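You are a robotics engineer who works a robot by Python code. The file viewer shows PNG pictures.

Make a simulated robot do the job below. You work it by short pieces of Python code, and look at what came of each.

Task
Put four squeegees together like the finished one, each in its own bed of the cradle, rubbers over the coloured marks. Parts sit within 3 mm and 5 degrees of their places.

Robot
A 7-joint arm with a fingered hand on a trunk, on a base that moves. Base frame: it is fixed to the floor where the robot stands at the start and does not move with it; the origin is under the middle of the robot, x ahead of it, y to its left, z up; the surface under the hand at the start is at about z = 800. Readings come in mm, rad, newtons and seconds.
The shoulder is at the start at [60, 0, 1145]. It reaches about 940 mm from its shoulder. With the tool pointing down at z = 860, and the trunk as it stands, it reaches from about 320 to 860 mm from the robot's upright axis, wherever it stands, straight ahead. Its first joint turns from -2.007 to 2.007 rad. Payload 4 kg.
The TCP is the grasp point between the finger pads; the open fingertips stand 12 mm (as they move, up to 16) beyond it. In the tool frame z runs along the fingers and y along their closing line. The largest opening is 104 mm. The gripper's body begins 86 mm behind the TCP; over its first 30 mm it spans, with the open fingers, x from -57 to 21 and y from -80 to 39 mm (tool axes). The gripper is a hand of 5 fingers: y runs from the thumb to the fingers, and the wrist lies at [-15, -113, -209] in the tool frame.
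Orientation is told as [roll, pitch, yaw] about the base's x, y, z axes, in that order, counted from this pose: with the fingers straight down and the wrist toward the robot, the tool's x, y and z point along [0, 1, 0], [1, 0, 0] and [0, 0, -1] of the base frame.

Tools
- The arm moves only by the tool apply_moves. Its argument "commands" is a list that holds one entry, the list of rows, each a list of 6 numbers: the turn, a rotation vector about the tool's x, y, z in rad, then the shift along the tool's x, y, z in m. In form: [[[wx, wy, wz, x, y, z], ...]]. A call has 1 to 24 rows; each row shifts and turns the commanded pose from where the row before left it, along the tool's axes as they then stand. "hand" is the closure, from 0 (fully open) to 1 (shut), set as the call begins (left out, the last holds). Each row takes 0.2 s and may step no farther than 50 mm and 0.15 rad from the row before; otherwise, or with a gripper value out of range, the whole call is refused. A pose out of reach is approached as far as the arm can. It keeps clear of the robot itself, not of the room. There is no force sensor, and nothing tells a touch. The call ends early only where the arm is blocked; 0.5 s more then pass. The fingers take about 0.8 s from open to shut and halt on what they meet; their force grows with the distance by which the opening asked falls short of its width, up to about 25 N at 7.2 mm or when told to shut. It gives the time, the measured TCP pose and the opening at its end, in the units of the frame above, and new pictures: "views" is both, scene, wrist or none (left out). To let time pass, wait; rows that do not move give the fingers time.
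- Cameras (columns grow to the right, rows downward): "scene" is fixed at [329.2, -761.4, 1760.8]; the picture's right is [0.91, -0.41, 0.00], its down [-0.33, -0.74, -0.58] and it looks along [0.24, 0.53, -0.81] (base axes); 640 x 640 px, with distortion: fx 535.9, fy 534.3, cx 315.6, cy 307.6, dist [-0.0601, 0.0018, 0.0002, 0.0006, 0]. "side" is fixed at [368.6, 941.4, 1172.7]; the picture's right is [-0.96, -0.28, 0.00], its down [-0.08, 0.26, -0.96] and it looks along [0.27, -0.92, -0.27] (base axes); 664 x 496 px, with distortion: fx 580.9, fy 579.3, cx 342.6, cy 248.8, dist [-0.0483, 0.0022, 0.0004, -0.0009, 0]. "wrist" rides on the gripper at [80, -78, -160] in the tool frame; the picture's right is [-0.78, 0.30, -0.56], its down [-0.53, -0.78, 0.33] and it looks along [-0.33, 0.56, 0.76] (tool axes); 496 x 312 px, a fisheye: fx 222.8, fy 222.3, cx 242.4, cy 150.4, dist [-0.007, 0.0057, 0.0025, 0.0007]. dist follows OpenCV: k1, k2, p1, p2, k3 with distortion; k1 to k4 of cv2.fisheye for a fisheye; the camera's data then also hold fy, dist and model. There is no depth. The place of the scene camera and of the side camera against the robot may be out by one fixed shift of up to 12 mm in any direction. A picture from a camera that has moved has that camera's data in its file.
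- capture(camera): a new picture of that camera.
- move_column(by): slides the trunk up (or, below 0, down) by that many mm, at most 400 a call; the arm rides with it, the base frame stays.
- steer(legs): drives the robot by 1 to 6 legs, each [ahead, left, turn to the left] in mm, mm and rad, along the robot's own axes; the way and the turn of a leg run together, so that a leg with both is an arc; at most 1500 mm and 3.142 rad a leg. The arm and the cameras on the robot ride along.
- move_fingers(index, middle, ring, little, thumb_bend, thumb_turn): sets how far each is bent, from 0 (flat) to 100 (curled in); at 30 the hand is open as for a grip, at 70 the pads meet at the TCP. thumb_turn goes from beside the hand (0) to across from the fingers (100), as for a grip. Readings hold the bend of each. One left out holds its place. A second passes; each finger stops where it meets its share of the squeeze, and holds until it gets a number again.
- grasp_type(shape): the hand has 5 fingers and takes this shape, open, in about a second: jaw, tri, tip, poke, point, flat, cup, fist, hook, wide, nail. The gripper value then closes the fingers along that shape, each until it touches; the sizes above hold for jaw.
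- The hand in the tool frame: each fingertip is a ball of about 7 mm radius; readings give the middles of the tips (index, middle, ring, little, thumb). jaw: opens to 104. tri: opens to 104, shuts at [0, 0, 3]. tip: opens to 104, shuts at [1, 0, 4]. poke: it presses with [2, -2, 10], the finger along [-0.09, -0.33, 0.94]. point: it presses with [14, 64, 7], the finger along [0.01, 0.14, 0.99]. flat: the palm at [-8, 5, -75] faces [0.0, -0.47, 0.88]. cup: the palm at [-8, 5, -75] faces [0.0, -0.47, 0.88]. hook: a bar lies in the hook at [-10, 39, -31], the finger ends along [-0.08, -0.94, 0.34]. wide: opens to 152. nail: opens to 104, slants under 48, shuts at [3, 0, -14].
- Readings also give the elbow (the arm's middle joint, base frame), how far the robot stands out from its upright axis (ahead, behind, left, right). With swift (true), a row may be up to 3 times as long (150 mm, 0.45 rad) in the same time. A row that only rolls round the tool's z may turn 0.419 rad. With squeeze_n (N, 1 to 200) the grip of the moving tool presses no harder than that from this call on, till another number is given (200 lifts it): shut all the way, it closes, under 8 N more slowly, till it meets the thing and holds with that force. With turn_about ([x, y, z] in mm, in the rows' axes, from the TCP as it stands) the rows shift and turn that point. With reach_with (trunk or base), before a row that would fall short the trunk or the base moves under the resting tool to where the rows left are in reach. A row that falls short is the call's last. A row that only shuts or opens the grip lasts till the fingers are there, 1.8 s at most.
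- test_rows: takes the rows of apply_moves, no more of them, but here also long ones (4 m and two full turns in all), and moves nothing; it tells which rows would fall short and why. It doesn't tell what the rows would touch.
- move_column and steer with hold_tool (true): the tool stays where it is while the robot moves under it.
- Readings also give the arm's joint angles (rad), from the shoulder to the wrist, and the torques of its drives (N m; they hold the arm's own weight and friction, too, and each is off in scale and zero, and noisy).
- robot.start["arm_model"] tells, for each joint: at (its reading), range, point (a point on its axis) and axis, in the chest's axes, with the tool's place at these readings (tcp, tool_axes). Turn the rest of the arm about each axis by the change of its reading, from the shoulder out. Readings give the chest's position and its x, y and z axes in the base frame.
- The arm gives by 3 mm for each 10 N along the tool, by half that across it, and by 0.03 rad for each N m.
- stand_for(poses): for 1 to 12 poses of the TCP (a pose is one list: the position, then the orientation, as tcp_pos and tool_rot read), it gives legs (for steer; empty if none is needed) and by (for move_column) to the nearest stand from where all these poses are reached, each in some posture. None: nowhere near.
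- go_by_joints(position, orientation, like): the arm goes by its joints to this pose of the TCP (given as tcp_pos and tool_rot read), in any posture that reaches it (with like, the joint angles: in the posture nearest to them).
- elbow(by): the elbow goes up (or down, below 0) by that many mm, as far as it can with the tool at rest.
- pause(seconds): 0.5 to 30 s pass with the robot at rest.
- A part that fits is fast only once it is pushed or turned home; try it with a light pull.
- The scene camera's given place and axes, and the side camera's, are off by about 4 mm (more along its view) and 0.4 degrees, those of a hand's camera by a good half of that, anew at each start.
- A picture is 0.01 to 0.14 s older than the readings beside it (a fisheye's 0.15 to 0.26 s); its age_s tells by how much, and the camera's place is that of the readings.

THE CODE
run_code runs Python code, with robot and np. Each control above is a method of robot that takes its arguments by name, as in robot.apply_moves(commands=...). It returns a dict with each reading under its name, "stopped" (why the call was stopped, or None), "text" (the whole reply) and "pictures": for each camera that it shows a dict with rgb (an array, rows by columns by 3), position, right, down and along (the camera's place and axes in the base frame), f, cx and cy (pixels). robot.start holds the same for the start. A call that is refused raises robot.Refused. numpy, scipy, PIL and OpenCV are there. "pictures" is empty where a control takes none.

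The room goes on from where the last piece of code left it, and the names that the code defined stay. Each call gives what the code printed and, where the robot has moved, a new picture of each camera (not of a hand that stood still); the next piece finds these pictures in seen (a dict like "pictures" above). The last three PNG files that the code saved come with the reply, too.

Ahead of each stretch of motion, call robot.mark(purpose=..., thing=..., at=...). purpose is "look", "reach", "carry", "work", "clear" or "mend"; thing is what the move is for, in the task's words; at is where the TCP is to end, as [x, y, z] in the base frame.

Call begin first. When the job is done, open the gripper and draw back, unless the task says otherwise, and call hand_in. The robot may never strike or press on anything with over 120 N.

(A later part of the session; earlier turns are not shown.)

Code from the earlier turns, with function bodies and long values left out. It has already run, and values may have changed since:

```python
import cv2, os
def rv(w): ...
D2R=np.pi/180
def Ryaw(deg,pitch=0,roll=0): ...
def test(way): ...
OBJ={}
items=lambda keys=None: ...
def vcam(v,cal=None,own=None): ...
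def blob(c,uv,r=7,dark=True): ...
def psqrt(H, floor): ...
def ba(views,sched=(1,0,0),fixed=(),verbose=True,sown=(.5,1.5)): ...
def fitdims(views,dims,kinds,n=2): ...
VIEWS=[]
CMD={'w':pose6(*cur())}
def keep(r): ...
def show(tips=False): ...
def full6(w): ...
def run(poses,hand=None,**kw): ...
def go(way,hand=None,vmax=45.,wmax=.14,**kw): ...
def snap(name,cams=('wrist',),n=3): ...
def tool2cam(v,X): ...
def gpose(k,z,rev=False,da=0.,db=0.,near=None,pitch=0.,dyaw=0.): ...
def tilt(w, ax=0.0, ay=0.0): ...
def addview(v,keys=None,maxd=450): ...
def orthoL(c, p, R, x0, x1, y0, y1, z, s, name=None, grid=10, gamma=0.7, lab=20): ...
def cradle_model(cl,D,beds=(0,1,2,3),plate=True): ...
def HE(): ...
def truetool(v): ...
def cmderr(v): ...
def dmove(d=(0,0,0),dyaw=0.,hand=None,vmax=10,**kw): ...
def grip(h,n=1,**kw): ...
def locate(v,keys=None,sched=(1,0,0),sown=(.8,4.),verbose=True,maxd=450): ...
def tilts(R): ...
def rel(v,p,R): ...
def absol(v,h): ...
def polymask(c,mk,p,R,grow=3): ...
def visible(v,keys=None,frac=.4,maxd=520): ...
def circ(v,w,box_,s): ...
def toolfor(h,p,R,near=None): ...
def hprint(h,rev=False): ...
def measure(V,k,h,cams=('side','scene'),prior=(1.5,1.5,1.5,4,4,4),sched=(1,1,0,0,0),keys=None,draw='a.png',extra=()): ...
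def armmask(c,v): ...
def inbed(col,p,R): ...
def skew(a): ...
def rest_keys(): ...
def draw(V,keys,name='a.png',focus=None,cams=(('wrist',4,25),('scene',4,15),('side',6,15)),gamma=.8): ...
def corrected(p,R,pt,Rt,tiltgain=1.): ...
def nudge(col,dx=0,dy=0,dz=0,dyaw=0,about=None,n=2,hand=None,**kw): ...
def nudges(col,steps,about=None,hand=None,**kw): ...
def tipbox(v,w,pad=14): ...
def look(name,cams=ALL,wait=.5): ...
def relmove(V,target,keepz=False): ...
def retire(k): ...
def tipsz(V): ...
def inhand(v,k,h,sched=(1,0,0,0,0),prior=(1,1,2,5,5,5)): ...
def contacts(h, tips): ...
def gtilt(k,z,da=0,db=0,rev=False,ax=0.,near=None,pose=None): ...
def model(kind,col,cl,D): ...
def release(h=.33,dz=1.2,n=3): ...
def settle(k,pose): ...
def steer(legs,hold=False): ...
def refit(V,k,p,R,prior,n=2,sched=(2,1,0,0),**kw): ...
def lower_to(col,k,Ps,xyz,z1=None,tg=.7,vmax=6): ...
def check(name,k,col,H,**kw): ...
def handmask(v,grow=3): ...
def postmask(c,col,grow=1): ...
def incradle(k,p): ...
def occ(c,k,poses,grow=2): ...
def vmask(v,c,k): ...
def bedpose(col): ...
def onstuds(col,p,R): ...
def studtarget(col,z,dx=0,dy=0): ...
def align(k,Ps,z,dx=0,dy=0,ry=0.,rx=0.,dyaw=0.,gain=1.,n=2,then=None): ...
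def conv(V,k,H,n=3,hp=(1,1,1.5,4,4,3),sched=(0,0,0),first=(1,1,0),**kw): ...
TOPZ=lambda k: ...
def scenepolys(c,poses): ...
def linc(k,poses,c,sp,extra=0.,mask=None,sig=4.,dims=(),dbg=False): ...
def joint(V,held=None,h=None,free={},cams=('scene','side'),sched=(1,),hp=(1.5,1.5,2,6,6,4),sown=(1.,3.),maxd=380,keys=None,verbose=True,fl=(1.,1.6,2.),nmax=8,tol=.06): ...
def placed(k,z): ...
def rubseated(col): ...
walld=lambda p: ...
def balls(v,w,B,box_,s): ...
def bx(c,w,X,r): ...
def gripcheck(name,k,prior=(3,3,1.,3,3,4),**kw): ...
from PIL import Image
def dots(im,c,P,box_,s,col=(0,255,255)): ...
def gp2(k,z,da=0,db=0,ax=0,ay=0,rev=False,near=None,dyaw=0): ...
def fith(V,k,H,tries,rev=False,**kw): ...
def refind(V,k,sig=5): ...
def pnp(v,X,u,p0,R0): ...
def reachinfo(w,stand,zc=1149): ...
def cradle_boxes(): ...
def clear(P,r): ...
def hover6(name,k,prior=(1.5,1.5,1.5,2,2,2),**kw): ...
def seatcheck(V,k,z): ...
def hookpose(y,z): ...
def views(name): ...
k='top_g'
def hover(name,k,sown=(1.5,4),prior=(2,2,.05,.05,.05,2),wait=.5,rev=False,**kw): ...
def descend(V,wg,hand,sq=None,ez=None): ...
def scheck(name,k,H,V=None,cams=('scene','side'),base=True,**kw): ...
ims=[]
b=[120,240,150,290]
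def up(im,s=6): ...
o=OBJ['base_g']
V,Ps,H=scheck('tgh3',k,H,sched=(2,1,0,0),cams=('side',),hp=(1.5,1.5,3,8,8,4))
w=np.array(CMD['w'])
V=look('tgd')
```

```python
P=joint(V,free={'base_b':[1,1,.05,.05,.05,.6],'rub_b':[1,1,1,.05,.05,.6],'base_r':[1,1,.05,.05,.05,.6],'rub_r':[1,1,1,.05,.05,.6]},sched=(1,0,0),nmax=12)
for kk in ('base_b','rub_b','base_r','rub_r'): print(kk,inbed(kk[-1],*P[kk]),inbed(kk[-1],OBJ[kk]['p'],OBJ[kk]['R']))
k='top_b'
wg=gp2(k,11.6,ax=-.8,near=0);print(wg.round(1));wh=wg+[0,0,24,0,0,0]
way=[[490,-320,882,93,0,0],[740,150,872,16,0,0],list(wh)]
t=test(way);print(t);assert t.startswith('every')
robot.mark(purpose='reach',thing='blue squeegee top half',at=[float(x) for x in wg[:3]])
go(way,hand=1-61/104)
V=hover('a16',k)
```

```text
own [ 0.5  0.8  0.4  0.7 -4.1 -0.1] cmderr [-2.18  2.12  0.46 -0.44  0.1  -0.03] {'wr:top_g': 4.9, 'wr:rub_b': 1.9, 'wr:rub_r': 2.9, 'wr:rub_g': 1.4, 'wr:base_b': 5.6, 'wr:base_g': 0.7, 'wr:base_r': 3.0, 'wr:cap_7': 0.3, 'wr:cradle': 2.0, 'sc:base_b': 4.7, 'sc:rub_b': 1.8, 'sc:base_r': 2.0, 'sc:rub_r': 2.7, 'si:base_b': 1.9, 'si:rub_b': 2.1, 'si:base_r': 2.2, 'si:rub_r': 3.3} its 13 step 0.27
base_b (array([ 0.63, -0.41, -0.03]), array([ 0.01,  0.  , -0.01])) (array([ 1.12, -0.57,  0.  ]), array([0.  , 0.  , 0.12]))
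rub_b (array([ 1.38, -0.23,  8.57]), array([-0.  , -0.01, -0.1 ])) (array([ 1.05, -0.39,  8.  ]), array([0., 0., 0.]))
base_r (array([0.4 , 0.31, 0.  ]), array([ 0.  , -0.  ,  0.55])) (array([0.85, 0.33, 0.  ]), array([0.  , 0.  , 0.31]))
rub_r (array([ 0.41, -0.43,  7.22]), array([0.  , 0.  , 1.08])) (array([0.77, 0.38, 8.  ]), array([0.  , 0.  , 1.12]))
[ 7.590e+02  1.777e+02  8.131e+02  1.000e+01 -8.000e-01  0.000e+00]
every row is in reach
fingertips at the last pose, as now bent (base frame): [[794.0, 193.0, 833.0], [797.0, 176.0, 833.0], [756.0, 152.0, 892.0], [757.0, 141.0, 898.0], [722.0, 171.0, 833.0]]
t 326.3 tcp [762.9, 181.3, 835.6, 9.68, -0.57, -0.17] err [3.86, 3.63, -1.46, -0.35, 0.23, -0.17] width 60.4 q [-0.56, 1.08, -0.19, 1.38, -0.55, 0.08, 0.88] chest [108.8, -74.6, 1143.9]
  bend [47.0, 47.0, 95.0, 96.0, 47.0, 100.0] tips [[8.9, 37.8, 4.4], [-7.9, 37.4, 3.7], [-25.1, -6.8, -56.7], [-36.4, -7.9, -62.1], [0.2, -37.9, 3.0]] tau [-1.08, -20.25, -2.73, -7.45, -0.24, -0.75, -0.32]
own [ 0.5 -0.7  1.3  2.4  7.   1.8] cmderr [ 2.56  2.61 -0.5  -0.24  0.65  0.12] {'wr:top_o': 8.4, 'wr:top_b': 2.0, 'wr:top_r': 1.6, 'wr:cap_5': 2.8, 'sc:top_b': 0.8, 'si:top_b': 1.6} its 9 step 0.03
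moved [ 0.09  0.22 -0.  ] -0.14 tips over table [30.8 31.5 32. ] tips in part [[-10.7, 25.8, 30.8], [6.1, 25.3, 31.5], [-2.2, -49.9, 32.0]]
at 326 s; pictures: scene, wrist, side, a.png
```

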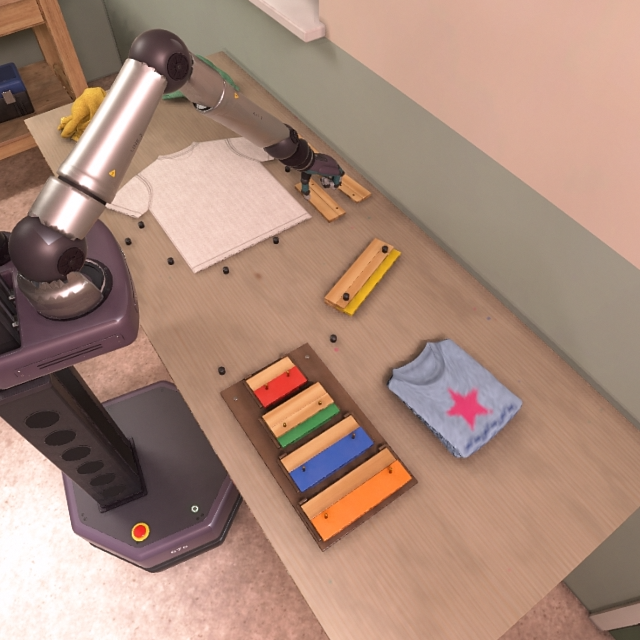

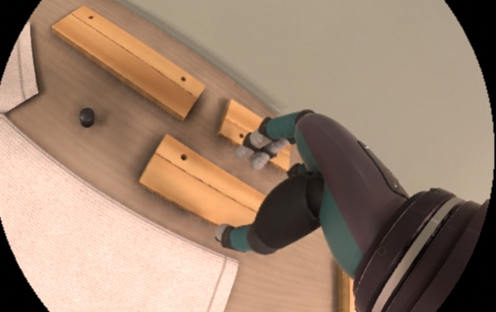

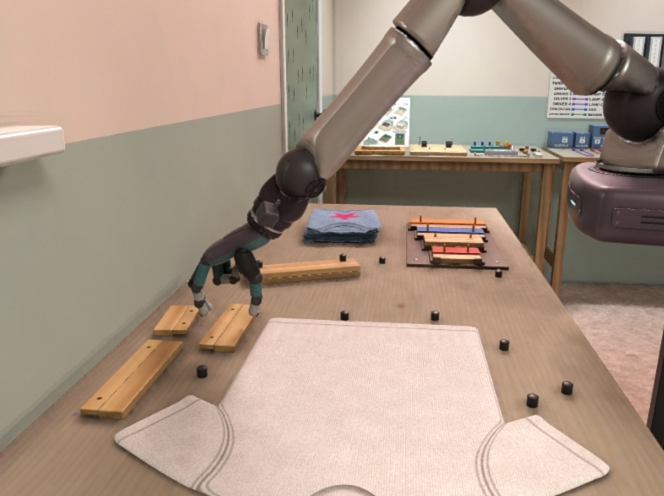

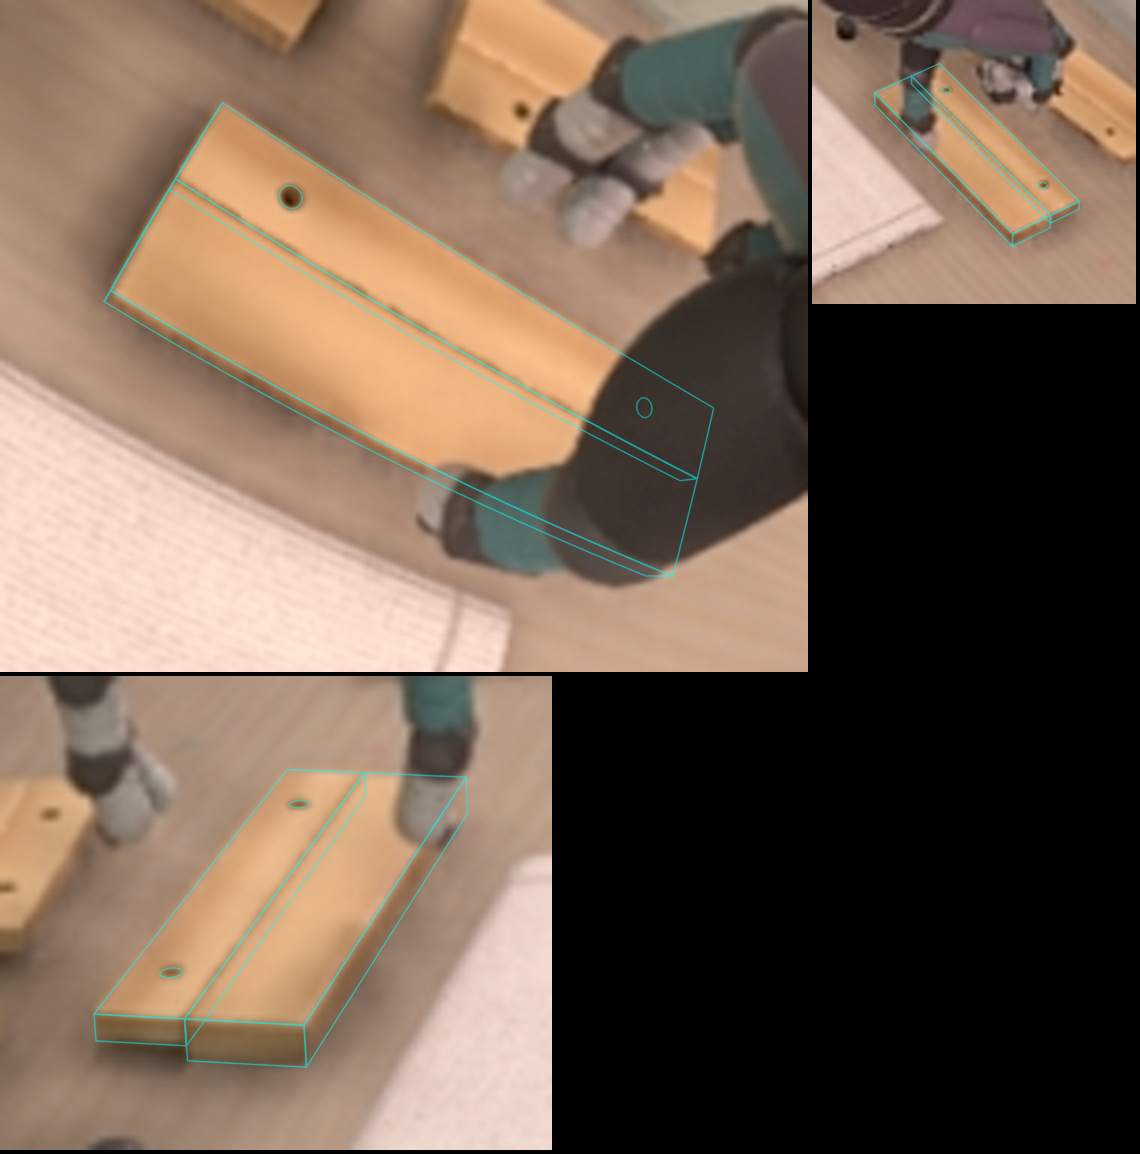

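```python
def picktop(V,k,rev,near,z=11.0,ax=-.3,sq=12):
    wg=gp2(k,z,ax=ax,rev=rev,near=near);descend(V,wg,None)
    r=grip(1,squeeze_n=sq);show(True);assert 44<r['gripper_width']<52
    Rt=Ryaw(*wg[3:]);o=OBJ[k];H=(Rt.T@(o['p']-wg[:3]),Rt.T@o['R']);retire(k)
    robot.mark(purpose='carry',thing={'r':'red','g':'green','b':'blue','o':'orange'}[k[-1]]+' squeegee top half',at=[float(x) for x in toolfor(H,*studtarget(k[-1],15.7))[:3]])
    w=np.array(CMD['w']);run([(w[:3]+[0,0,dz],Ryaw(*w[3:])) for dz in (4,11,19,26)])
    V=look(k+'l');show(True)
    Ps=joint(V,k,H,sched=(3,2,1,0,0),hp=(2,2,2,5,5,4),nmax=12);H=rel(V['wrist'],*Ps[k]);print(hprint(H,rev),tilts(Ps[k][1]),contacts(H,V['wrist']['tips']));draw(V,[k]);return V,Ps,H
V,Ps,H=picktop(V,k,False,0)
```

```text
t 329.6 tcp [759.1, 176.7, 811.6, 9.68, -0.57, -0.29] err [2.54, 1.39, -1.36, -0.45, 0.37, -0.17] width 46.2 q [-0.57, 1.13, -0.23, 1.37, -0.53, 0.04, 0.9] chest [108.7, -74.6, 1143.9]
  bend [52.0, 52.0, 97.0, 98.0, 53.0, 100.0] tips [[9.2, 30.8, 3.5], [-8.3, 29.8, 4.3], [-25.3, -7.1, -57.7], [-36.6, -8.4, -65.9], [0.2, -31.9, 3.2]] tau [-0.5, -20.21, -2.8, -7.6, -0.19, -0.67, -0.35]
t 331.5 tcp [760.0, 176.5, 838.6, 9.68, -0.57, -0.29] err [3.44, 1.19, -0.36, -0.45, 0.37, -0.17] width 44.9 q [-0.55, 1.06, -0.2, 1.4, -0.54, 0.07, 0.87] chest [108.9, -74.6, 1143.9]
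  bend [52.0, 53.0, 100.0, 100.0, 53.0, 100.0] tips [[8.6, 28.6, 3.8], [-8.4, 29.1, 3.6], [-25.2, -4.8, -64.8], [-37.4, -7.0, -70.7], [-1.3, -32.4, 3.5]] tau [-1.01, -20.33, -2.79, -7.65, -0.17, -0.82, -0.31]
own [-0.1 -0.8  0.7  0.9  3.7 -0.6] cmderr [ 1.71 -0.28 -0.36 -0.47  0.54  0.05] {'wr:top_o': 8.5, 'wr:top_r': 2.1, 'wr:cap_5': 2.5, 'wr:top_b': 1.6, 'sc:top_b': 1.2, 'si:top_b': 1.9} its 11 step 0.06
(array([ 1.61, 14.01, 11.69]), array([ 2.03, -0.84, -0.59])) [ 0.89 -1.63] [[-6.7, 14.4, 8.5], [10.3, 14.7, 8.5], [2.5, -46.7, 6.5]]
at 332 s; pictures: scene, wrist, side, a.png
```

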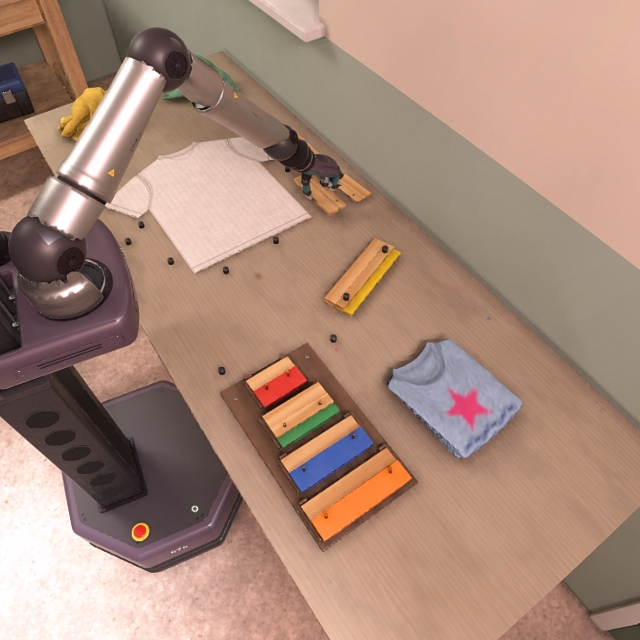

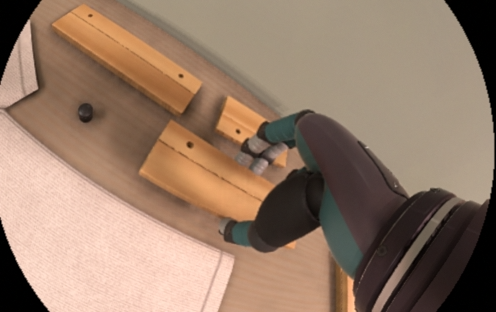

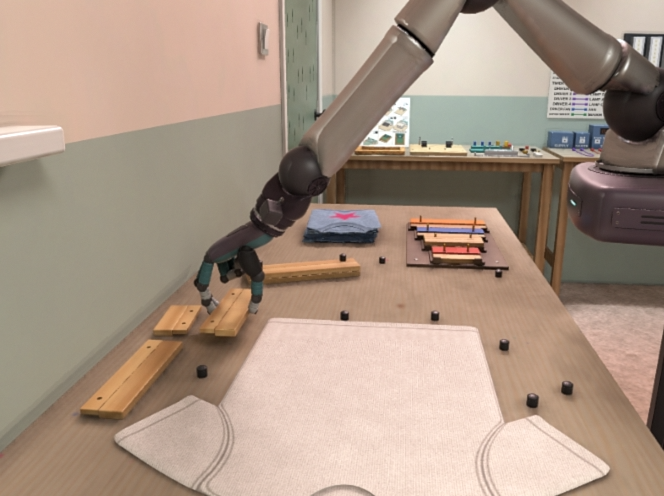

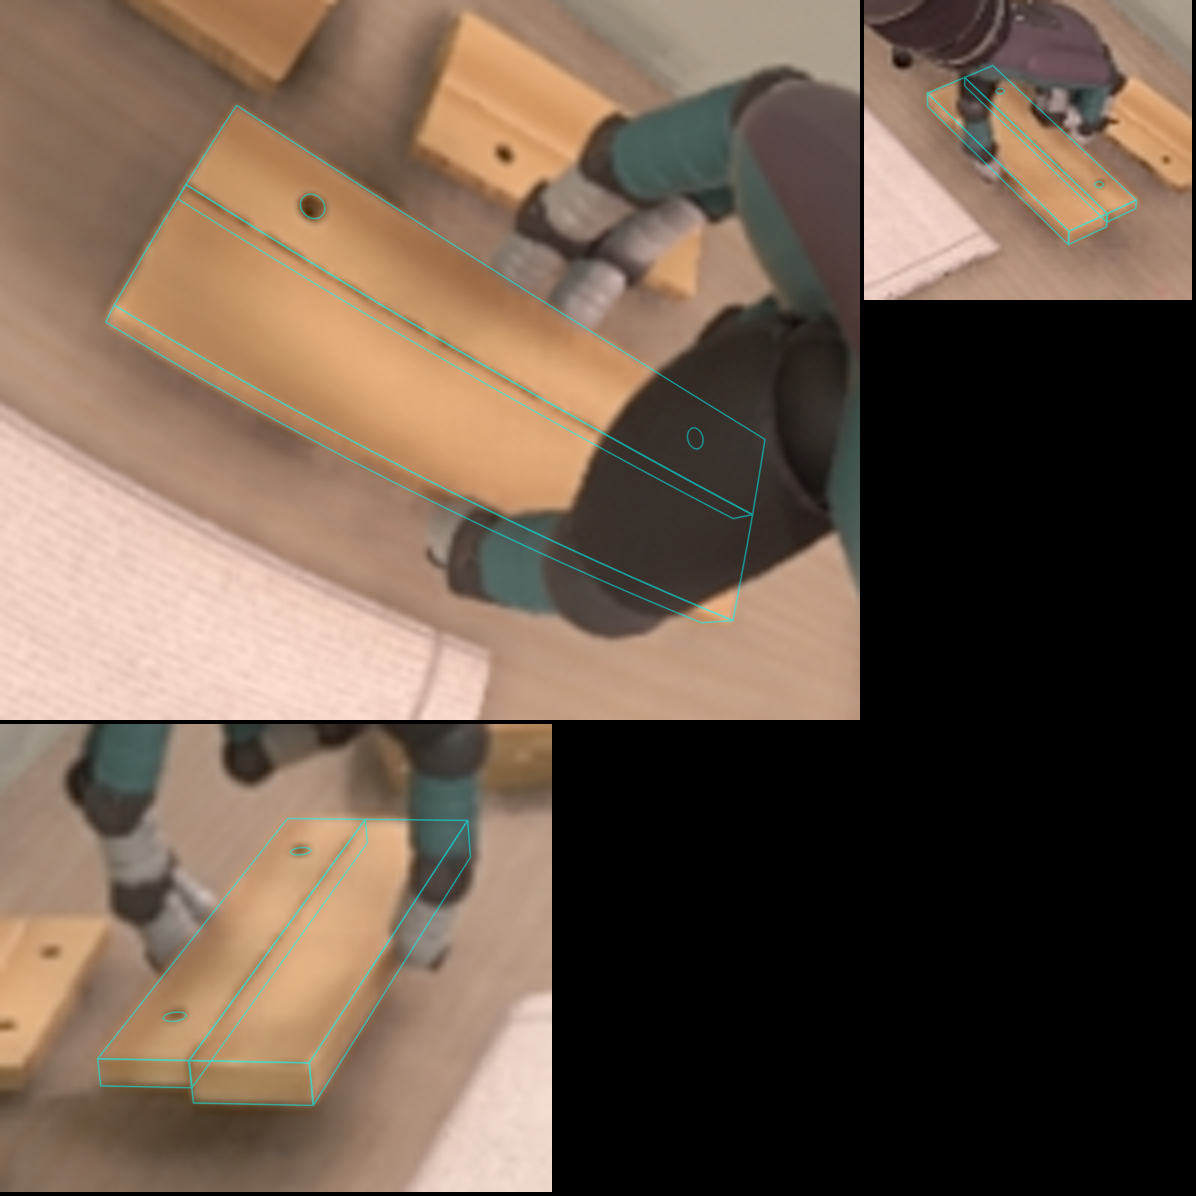

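```python
pt,Rt=studtarget('b',34);wt=toolfor(H,pt,Rt,near=-80)-np.array([-1.2,2.2,-.5,-.4,-.1,-.3]);print(wt.round(1))
w=np.array(CMD['w'])
way=[[w[0]-22,w[1]-35,874,w[3]-5,wt[4]*.3,wt[5]*.3],[wt[0]+18,wt[1]+42,874,wt[3]+6,wt[4],wt[5]],list(wt)]
t=test(way);print(t);assert t.startswith('every')
go(way,vmax=40,wmax=.12)
V,Ps,H=scheck('tbh',k,H,sched=(2,1,0,0));print(contacts(H,V['wrist']['tips']))
```

```text
[ 486.1 -443.   854.   -80.2   -1.9    1.1]
every row is in reach
fingertips at the last pose, as now bent (base frame): [[499.0, -471.0, 847.0], [482.0, -474.0, 847.0], [459.0, -441.0, 914.0], [446.0, -442.0, 920.0], [480.0, -412.0, 846.0]]
t 337.3 tcp [483.3, -437.9, 852.8, -80.56, -1.72, 0.8] err [-2.81, 5.06, -1.19, -0.39, 0.2, -0.34] width 45.0 q [0.13, 0.98, -0.71, 1.98, -0.28, -0.14, 1.25] chest [107.7, -76.7, 1146.3]
own [ 0.1 -0.1 -0.7 -1.3  3.8 -2.1] cmderr [-1.86  3.1  -0.92 -0.54  0.28 -0.49] {'wr:top_g': 4.5, 'wr:rub_b': 0.9, 'wr:rub_o': 4.4, 'wr:rub_g': 2.3, 'wr:base_b': 6.5, 'wr:base_o': 6.3, 'wr:base_g': 1.2, 'wr:cradle': 3.1, 'wr:top_b': 1.2, 'sc:top_b': 0.7, 'si:top_b': 2.4} its 6 step 0.05
(array([ 1.75, 13.67, 10.87]), array([ 1.77, -0.76, -0.63])) {'far': [0.43, -1.33, 34.18], 'near': [0.43, -1.53, 34.41], 'rot': [-0.12, -0.12, -0.1]}
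[[-6.6, 14.8, 7.6], [10.4, 15.1, 7.6], [2.6, -46.3, 5.9]]
at 337 s; pictures: scene, wrist, side, a.png
```

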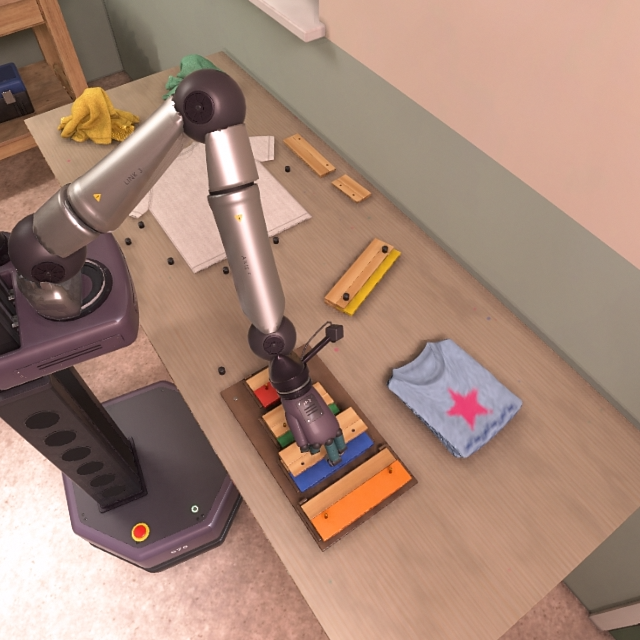

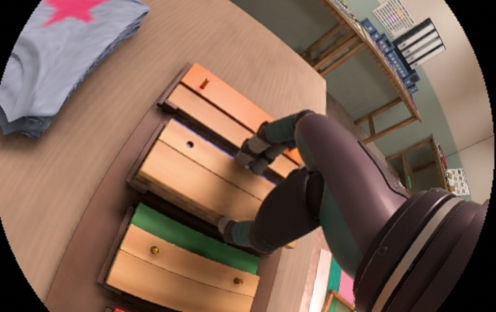

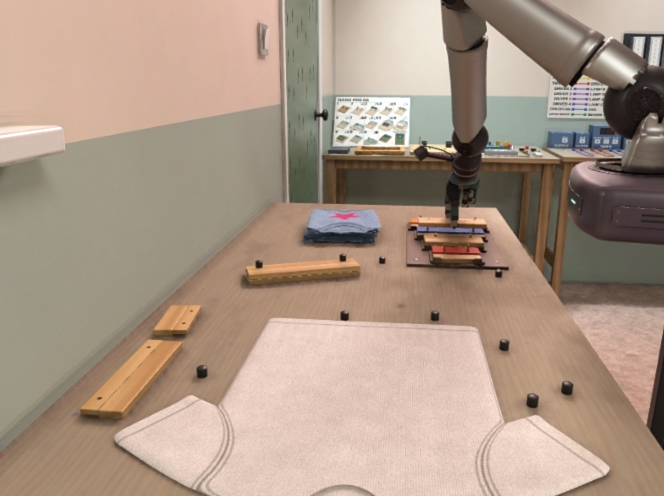

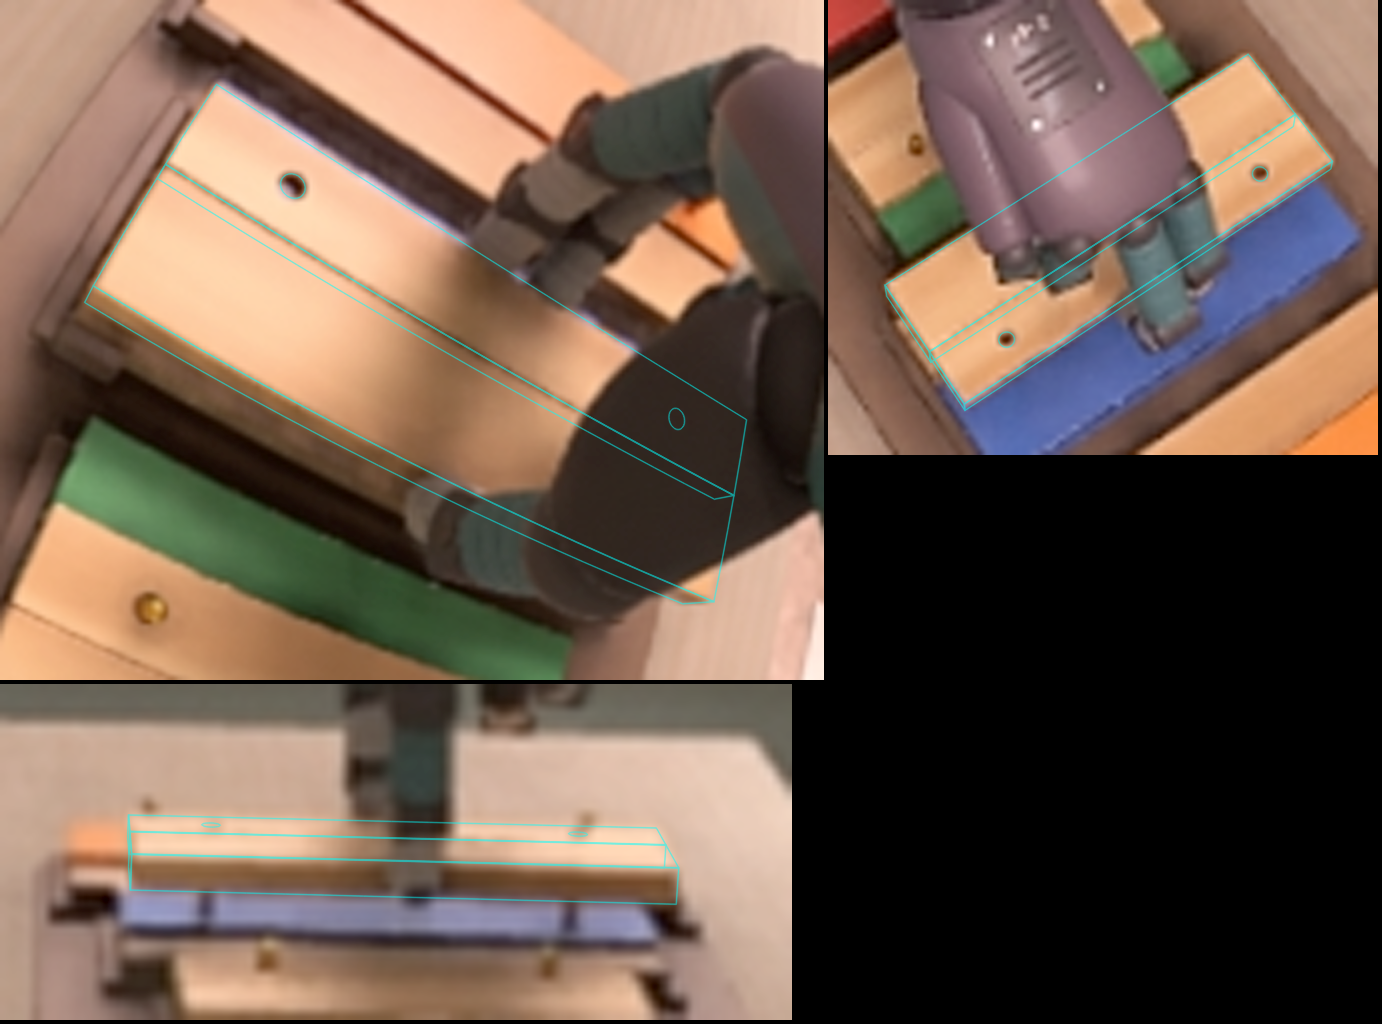

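```python
def setbed(kk,x,y,yaw):
    bp,bR=bedpose(kk[-1]);o=OBJ[kk];o['p']=np.r_[(bp+bR@[x,y,0])[:2],o['p'][2]];o['R']=bR@rv([0,0,yaw*D2R])
setbed('base_b',.9,-.48,.06);setbed('base_r',.6,.32,.43)
align(k,Ps,29.7,n=2)
V,Ps,H=scheck('tbh2',k,H,sched=(1,0,0))
```

```text
t 338.6 tcp [486.7, -440.7, 849.7, -80.79, -2.06, 1.2] err [-0.28, 3.63, 0.32, -0.65, -0.02, -0.06] width 45.0 q [0.14, 1.0, -0.71, 1.98, -0.27, -0.16, 1.26] chest [107.7, -76.7, 1146.3]
own [-0.5  0.4  0.5 -1.5  7.1 -3.7] cmderr [-1.21  2.77 -0.38 -0.62  0.03 -0.42] {'wr:top_g': 5.2, 'wr:rub_b': 1.0, 'wr:rub_o': 2.8, 'wr:rub_g': 2.8, 'wr:base_b': 4.5, 'wr:base_o': 6.4, 'wr:base_g': 1.6, 'wr:cradle': 3.2, 'wr:top_b': 1.2, 'sc:top_b': 2.5, 'si:top_b': 2.2} its 7 step 0.05
(array([ 1.57, 13.7 , 11.03]), array([ 2.01, -0.42, -0.79])) {'far': [-0.4, 0.43, 30.54], 'near': [-0.41, 0.61, 29.74], 'rot': [0.01, 0.41, 0.09]}
at 339 s; pictures: scene, wrist, side, a.png
```

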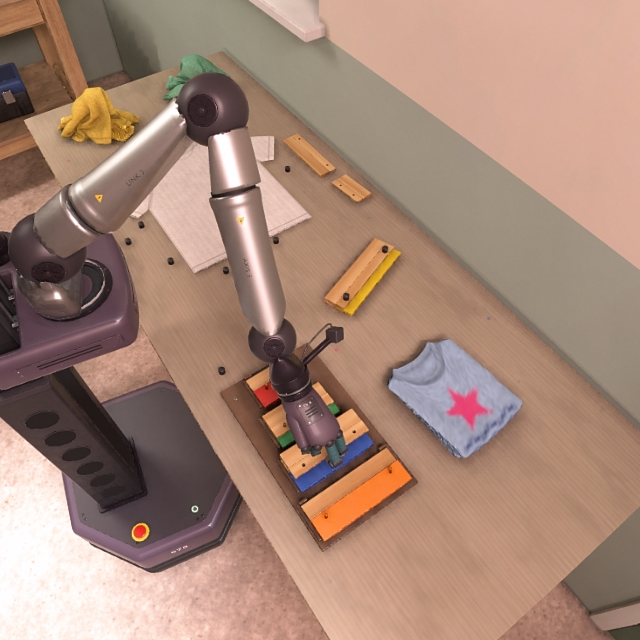

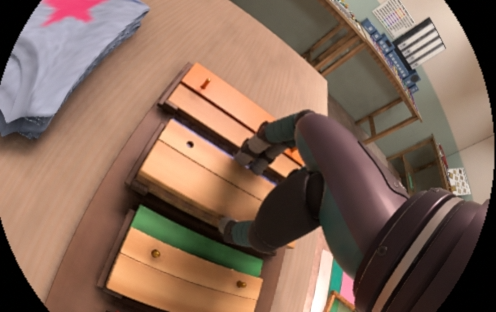

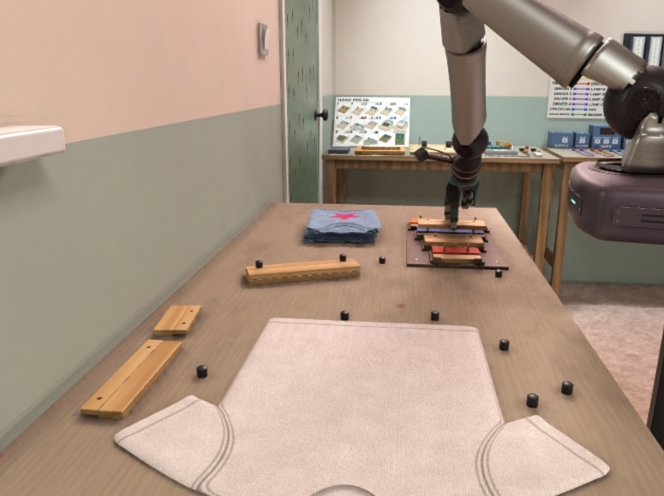

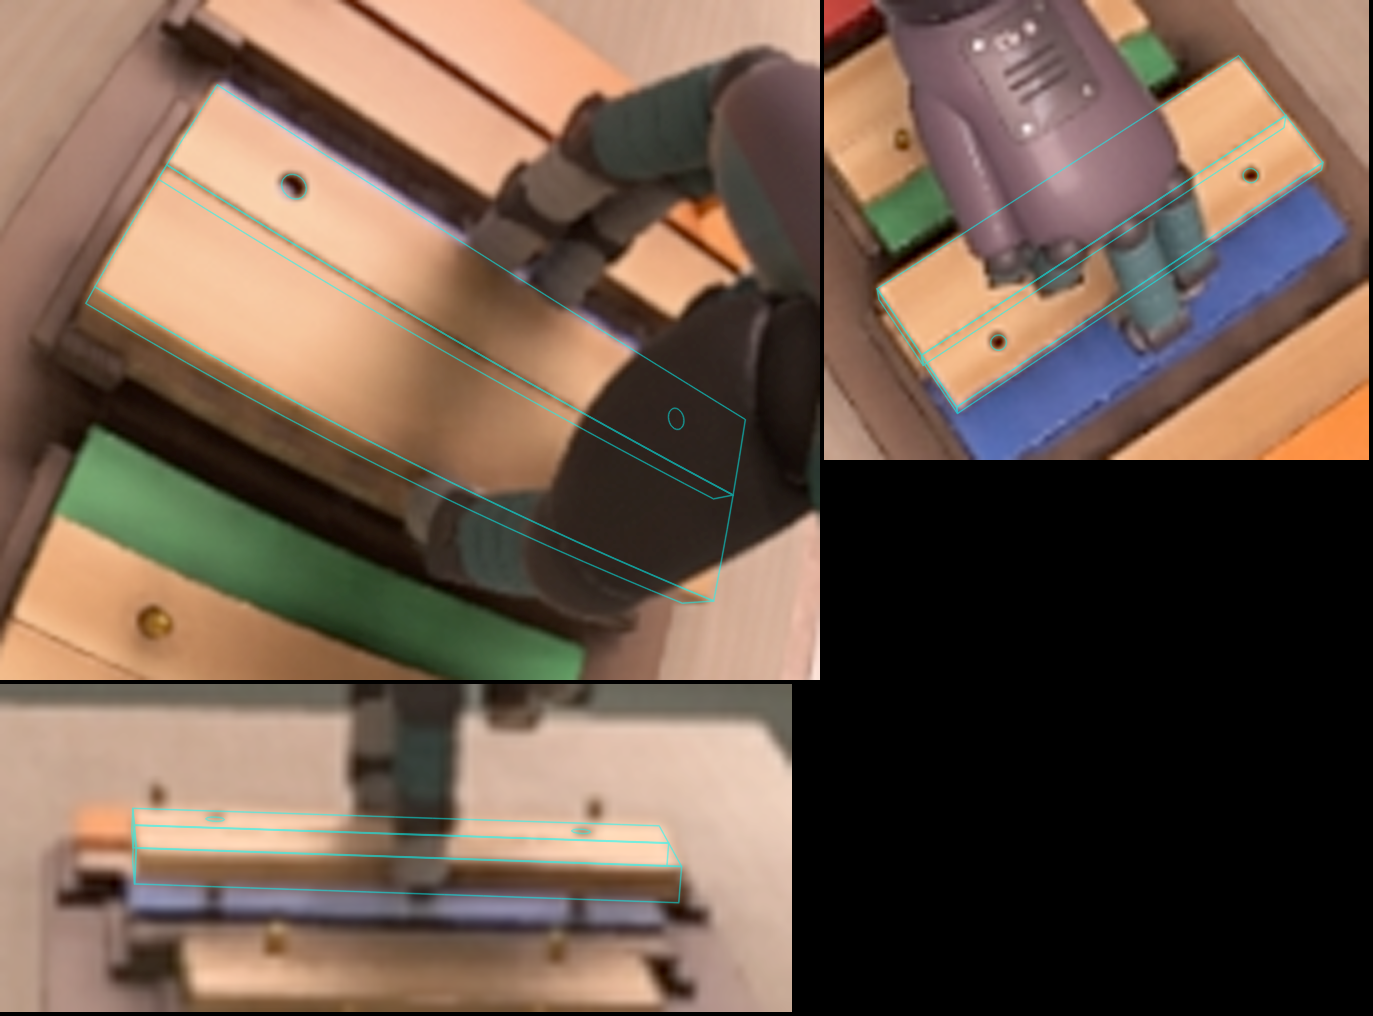

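```python
nudges('b',[(.3,-.4,-1),(.3,-.4,-2.8),(.3,-.4,-4.8),(.3,-.4,-7)])
V,Ps,H=scheck('tbh3',k,H,sched=(2,1,0,0),hp=(1.5,1.5,3,8,8,4));print(contacts(H,V['wrist']['tips']))
```

```text
t 340.3 tcp [484.3, -440.1, 842.0, -80.67, -2.01, 1.15] err [-2.32, 3.88, -0.38, -0.54, 0.04, -0.12] width 45.0 q [0.13, 1.02, -0.7, 1.98, -0.26, -0.18, 1.26] chest [107.7, -76.7, 1146.3]
own [ 1.  -0.2 -0.4 -0.7  0.8  2.1] cmderr [-2.01  3.   -1.   -0.53  0.05 -0.09] {'wr:top_g': 2.6, 'wr:rub_b': 2.0, 'wr:rub_o': 5.1, 'wr:rub_g': 2.9, 'wr:base_b': 2.4, 'wr:base_o': 5.3, 'wr:base_g': 0.9, 'wr:cradle': 1.6, 'wr:top_b': 0.9, 'sc:top_b': 2.1, 'si:top_b': 2.5} its 10 step 0.05
(array([ 1.81, 13.74, 10.66]), array([ 1.37, -0.49, -0.58])) {'far': [0.33, -0.2, 23.55], 'near': [0.32, -0.25, 22.26], 'rot': [0.63, 0.67, -0.03]}
[[-6.6, 14.8, 7.3], [10.4, 15.1, 7.3], [2.7, -46.3, 6.0]]
at 340 s; pictures: scene, wrist, side, a.png
```

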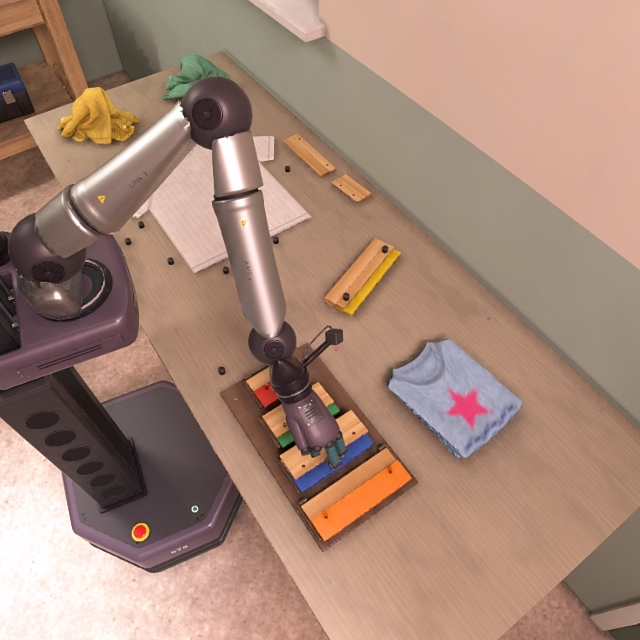

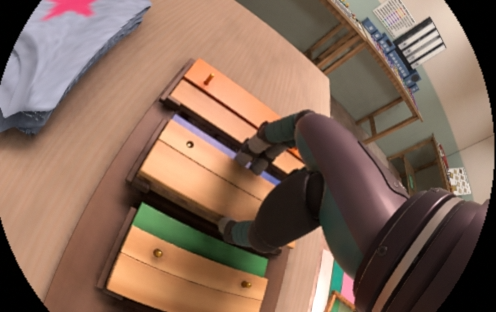

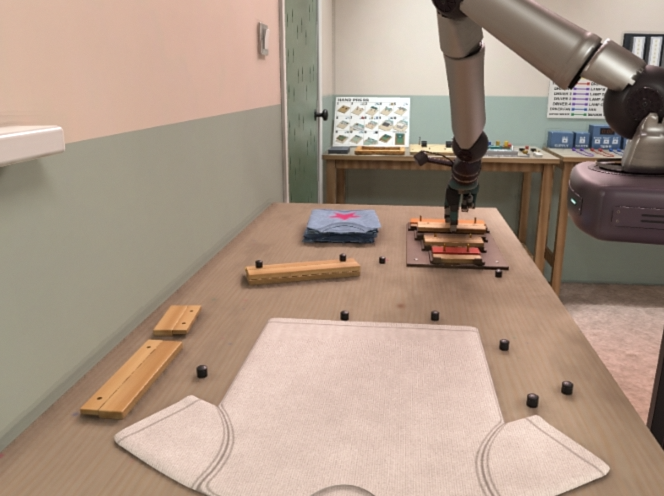

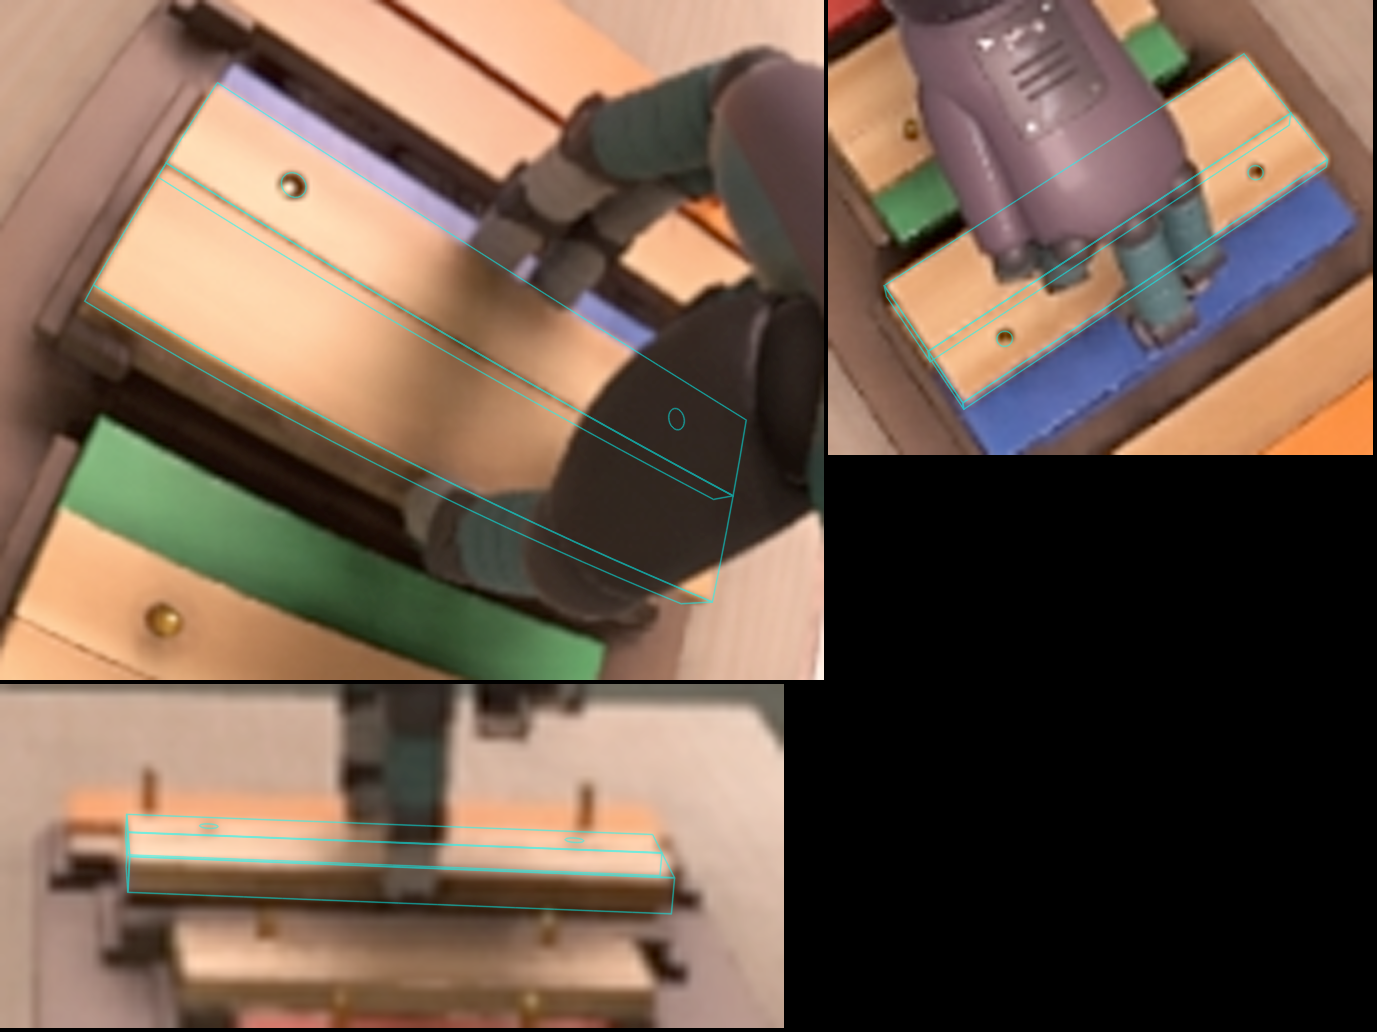

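```python
def finishtop(k,dz,name,thing):
    col=k[-1];nudges(col,[(0,0,dz*.4),(0,0,dz*.8),(0,0,dz)])
    w=np.array(CMD['w']);robot.mark(purpose='clear',thing=thing,at=[float(x) for x in w[:3]+[0,0,33]])
    run([(w[:3]+[0,0,z],Ryaw(*w[3:])) for z in (0,.7,6,20,33)],hand=1-57/104)
    V=look(name);show();Ps=seatcheck(V,k,11.3);return V,Ps
V,Ps=finishtop(k,-6,'tbd','blue squeegee top half')
```

```text
t 344.0 tcp [485.0, -440.3, 869.6, -80.62, -2.06, 1.15] err [-1.62, 3.68, 0.22, -0.48, -0.02, -0.12] width 57.1 q [0.14, 0.93, -0.71, 2.0, -0.29, -0.12, 1.23] chest [107.6, -76.6, 1146.3]
own [ 0.5  0.2 -0.2 -1.6  2.  -0.4] cmderr [-1.8   2.92 -0.64 -0.56 -0.02 -0.16] {'wr:top_b': 0.4, 'wr:top_g': 4.0, 'wr:rub_b': 1.8, 'wr:rub_o': 3.0, 'wr:rub_g': 3.2, 'wr:base_b': 0.7, 'wr:base_o': 5.9, 'wr:base_g': 0.5, 'wr:cradle': 1.7, 'sc:top_b': 2.3, 'sc:base_b': 0.0, 'si:top_b': 3.4, 'si:base_b': 0.0} its 13 step 0.05
{'far': [-0.14, -0.07, 11.68], 'near': [-0.14, -0.04, 11.36], 'rot': [-0.49, 0.17, 0.02]} (array([ 1.37, -0.4 ,  0.  ]), array([-0.  , -0.  ,  0.11]))
at 344 s; pictures: scene, wrist, side, a.png
```

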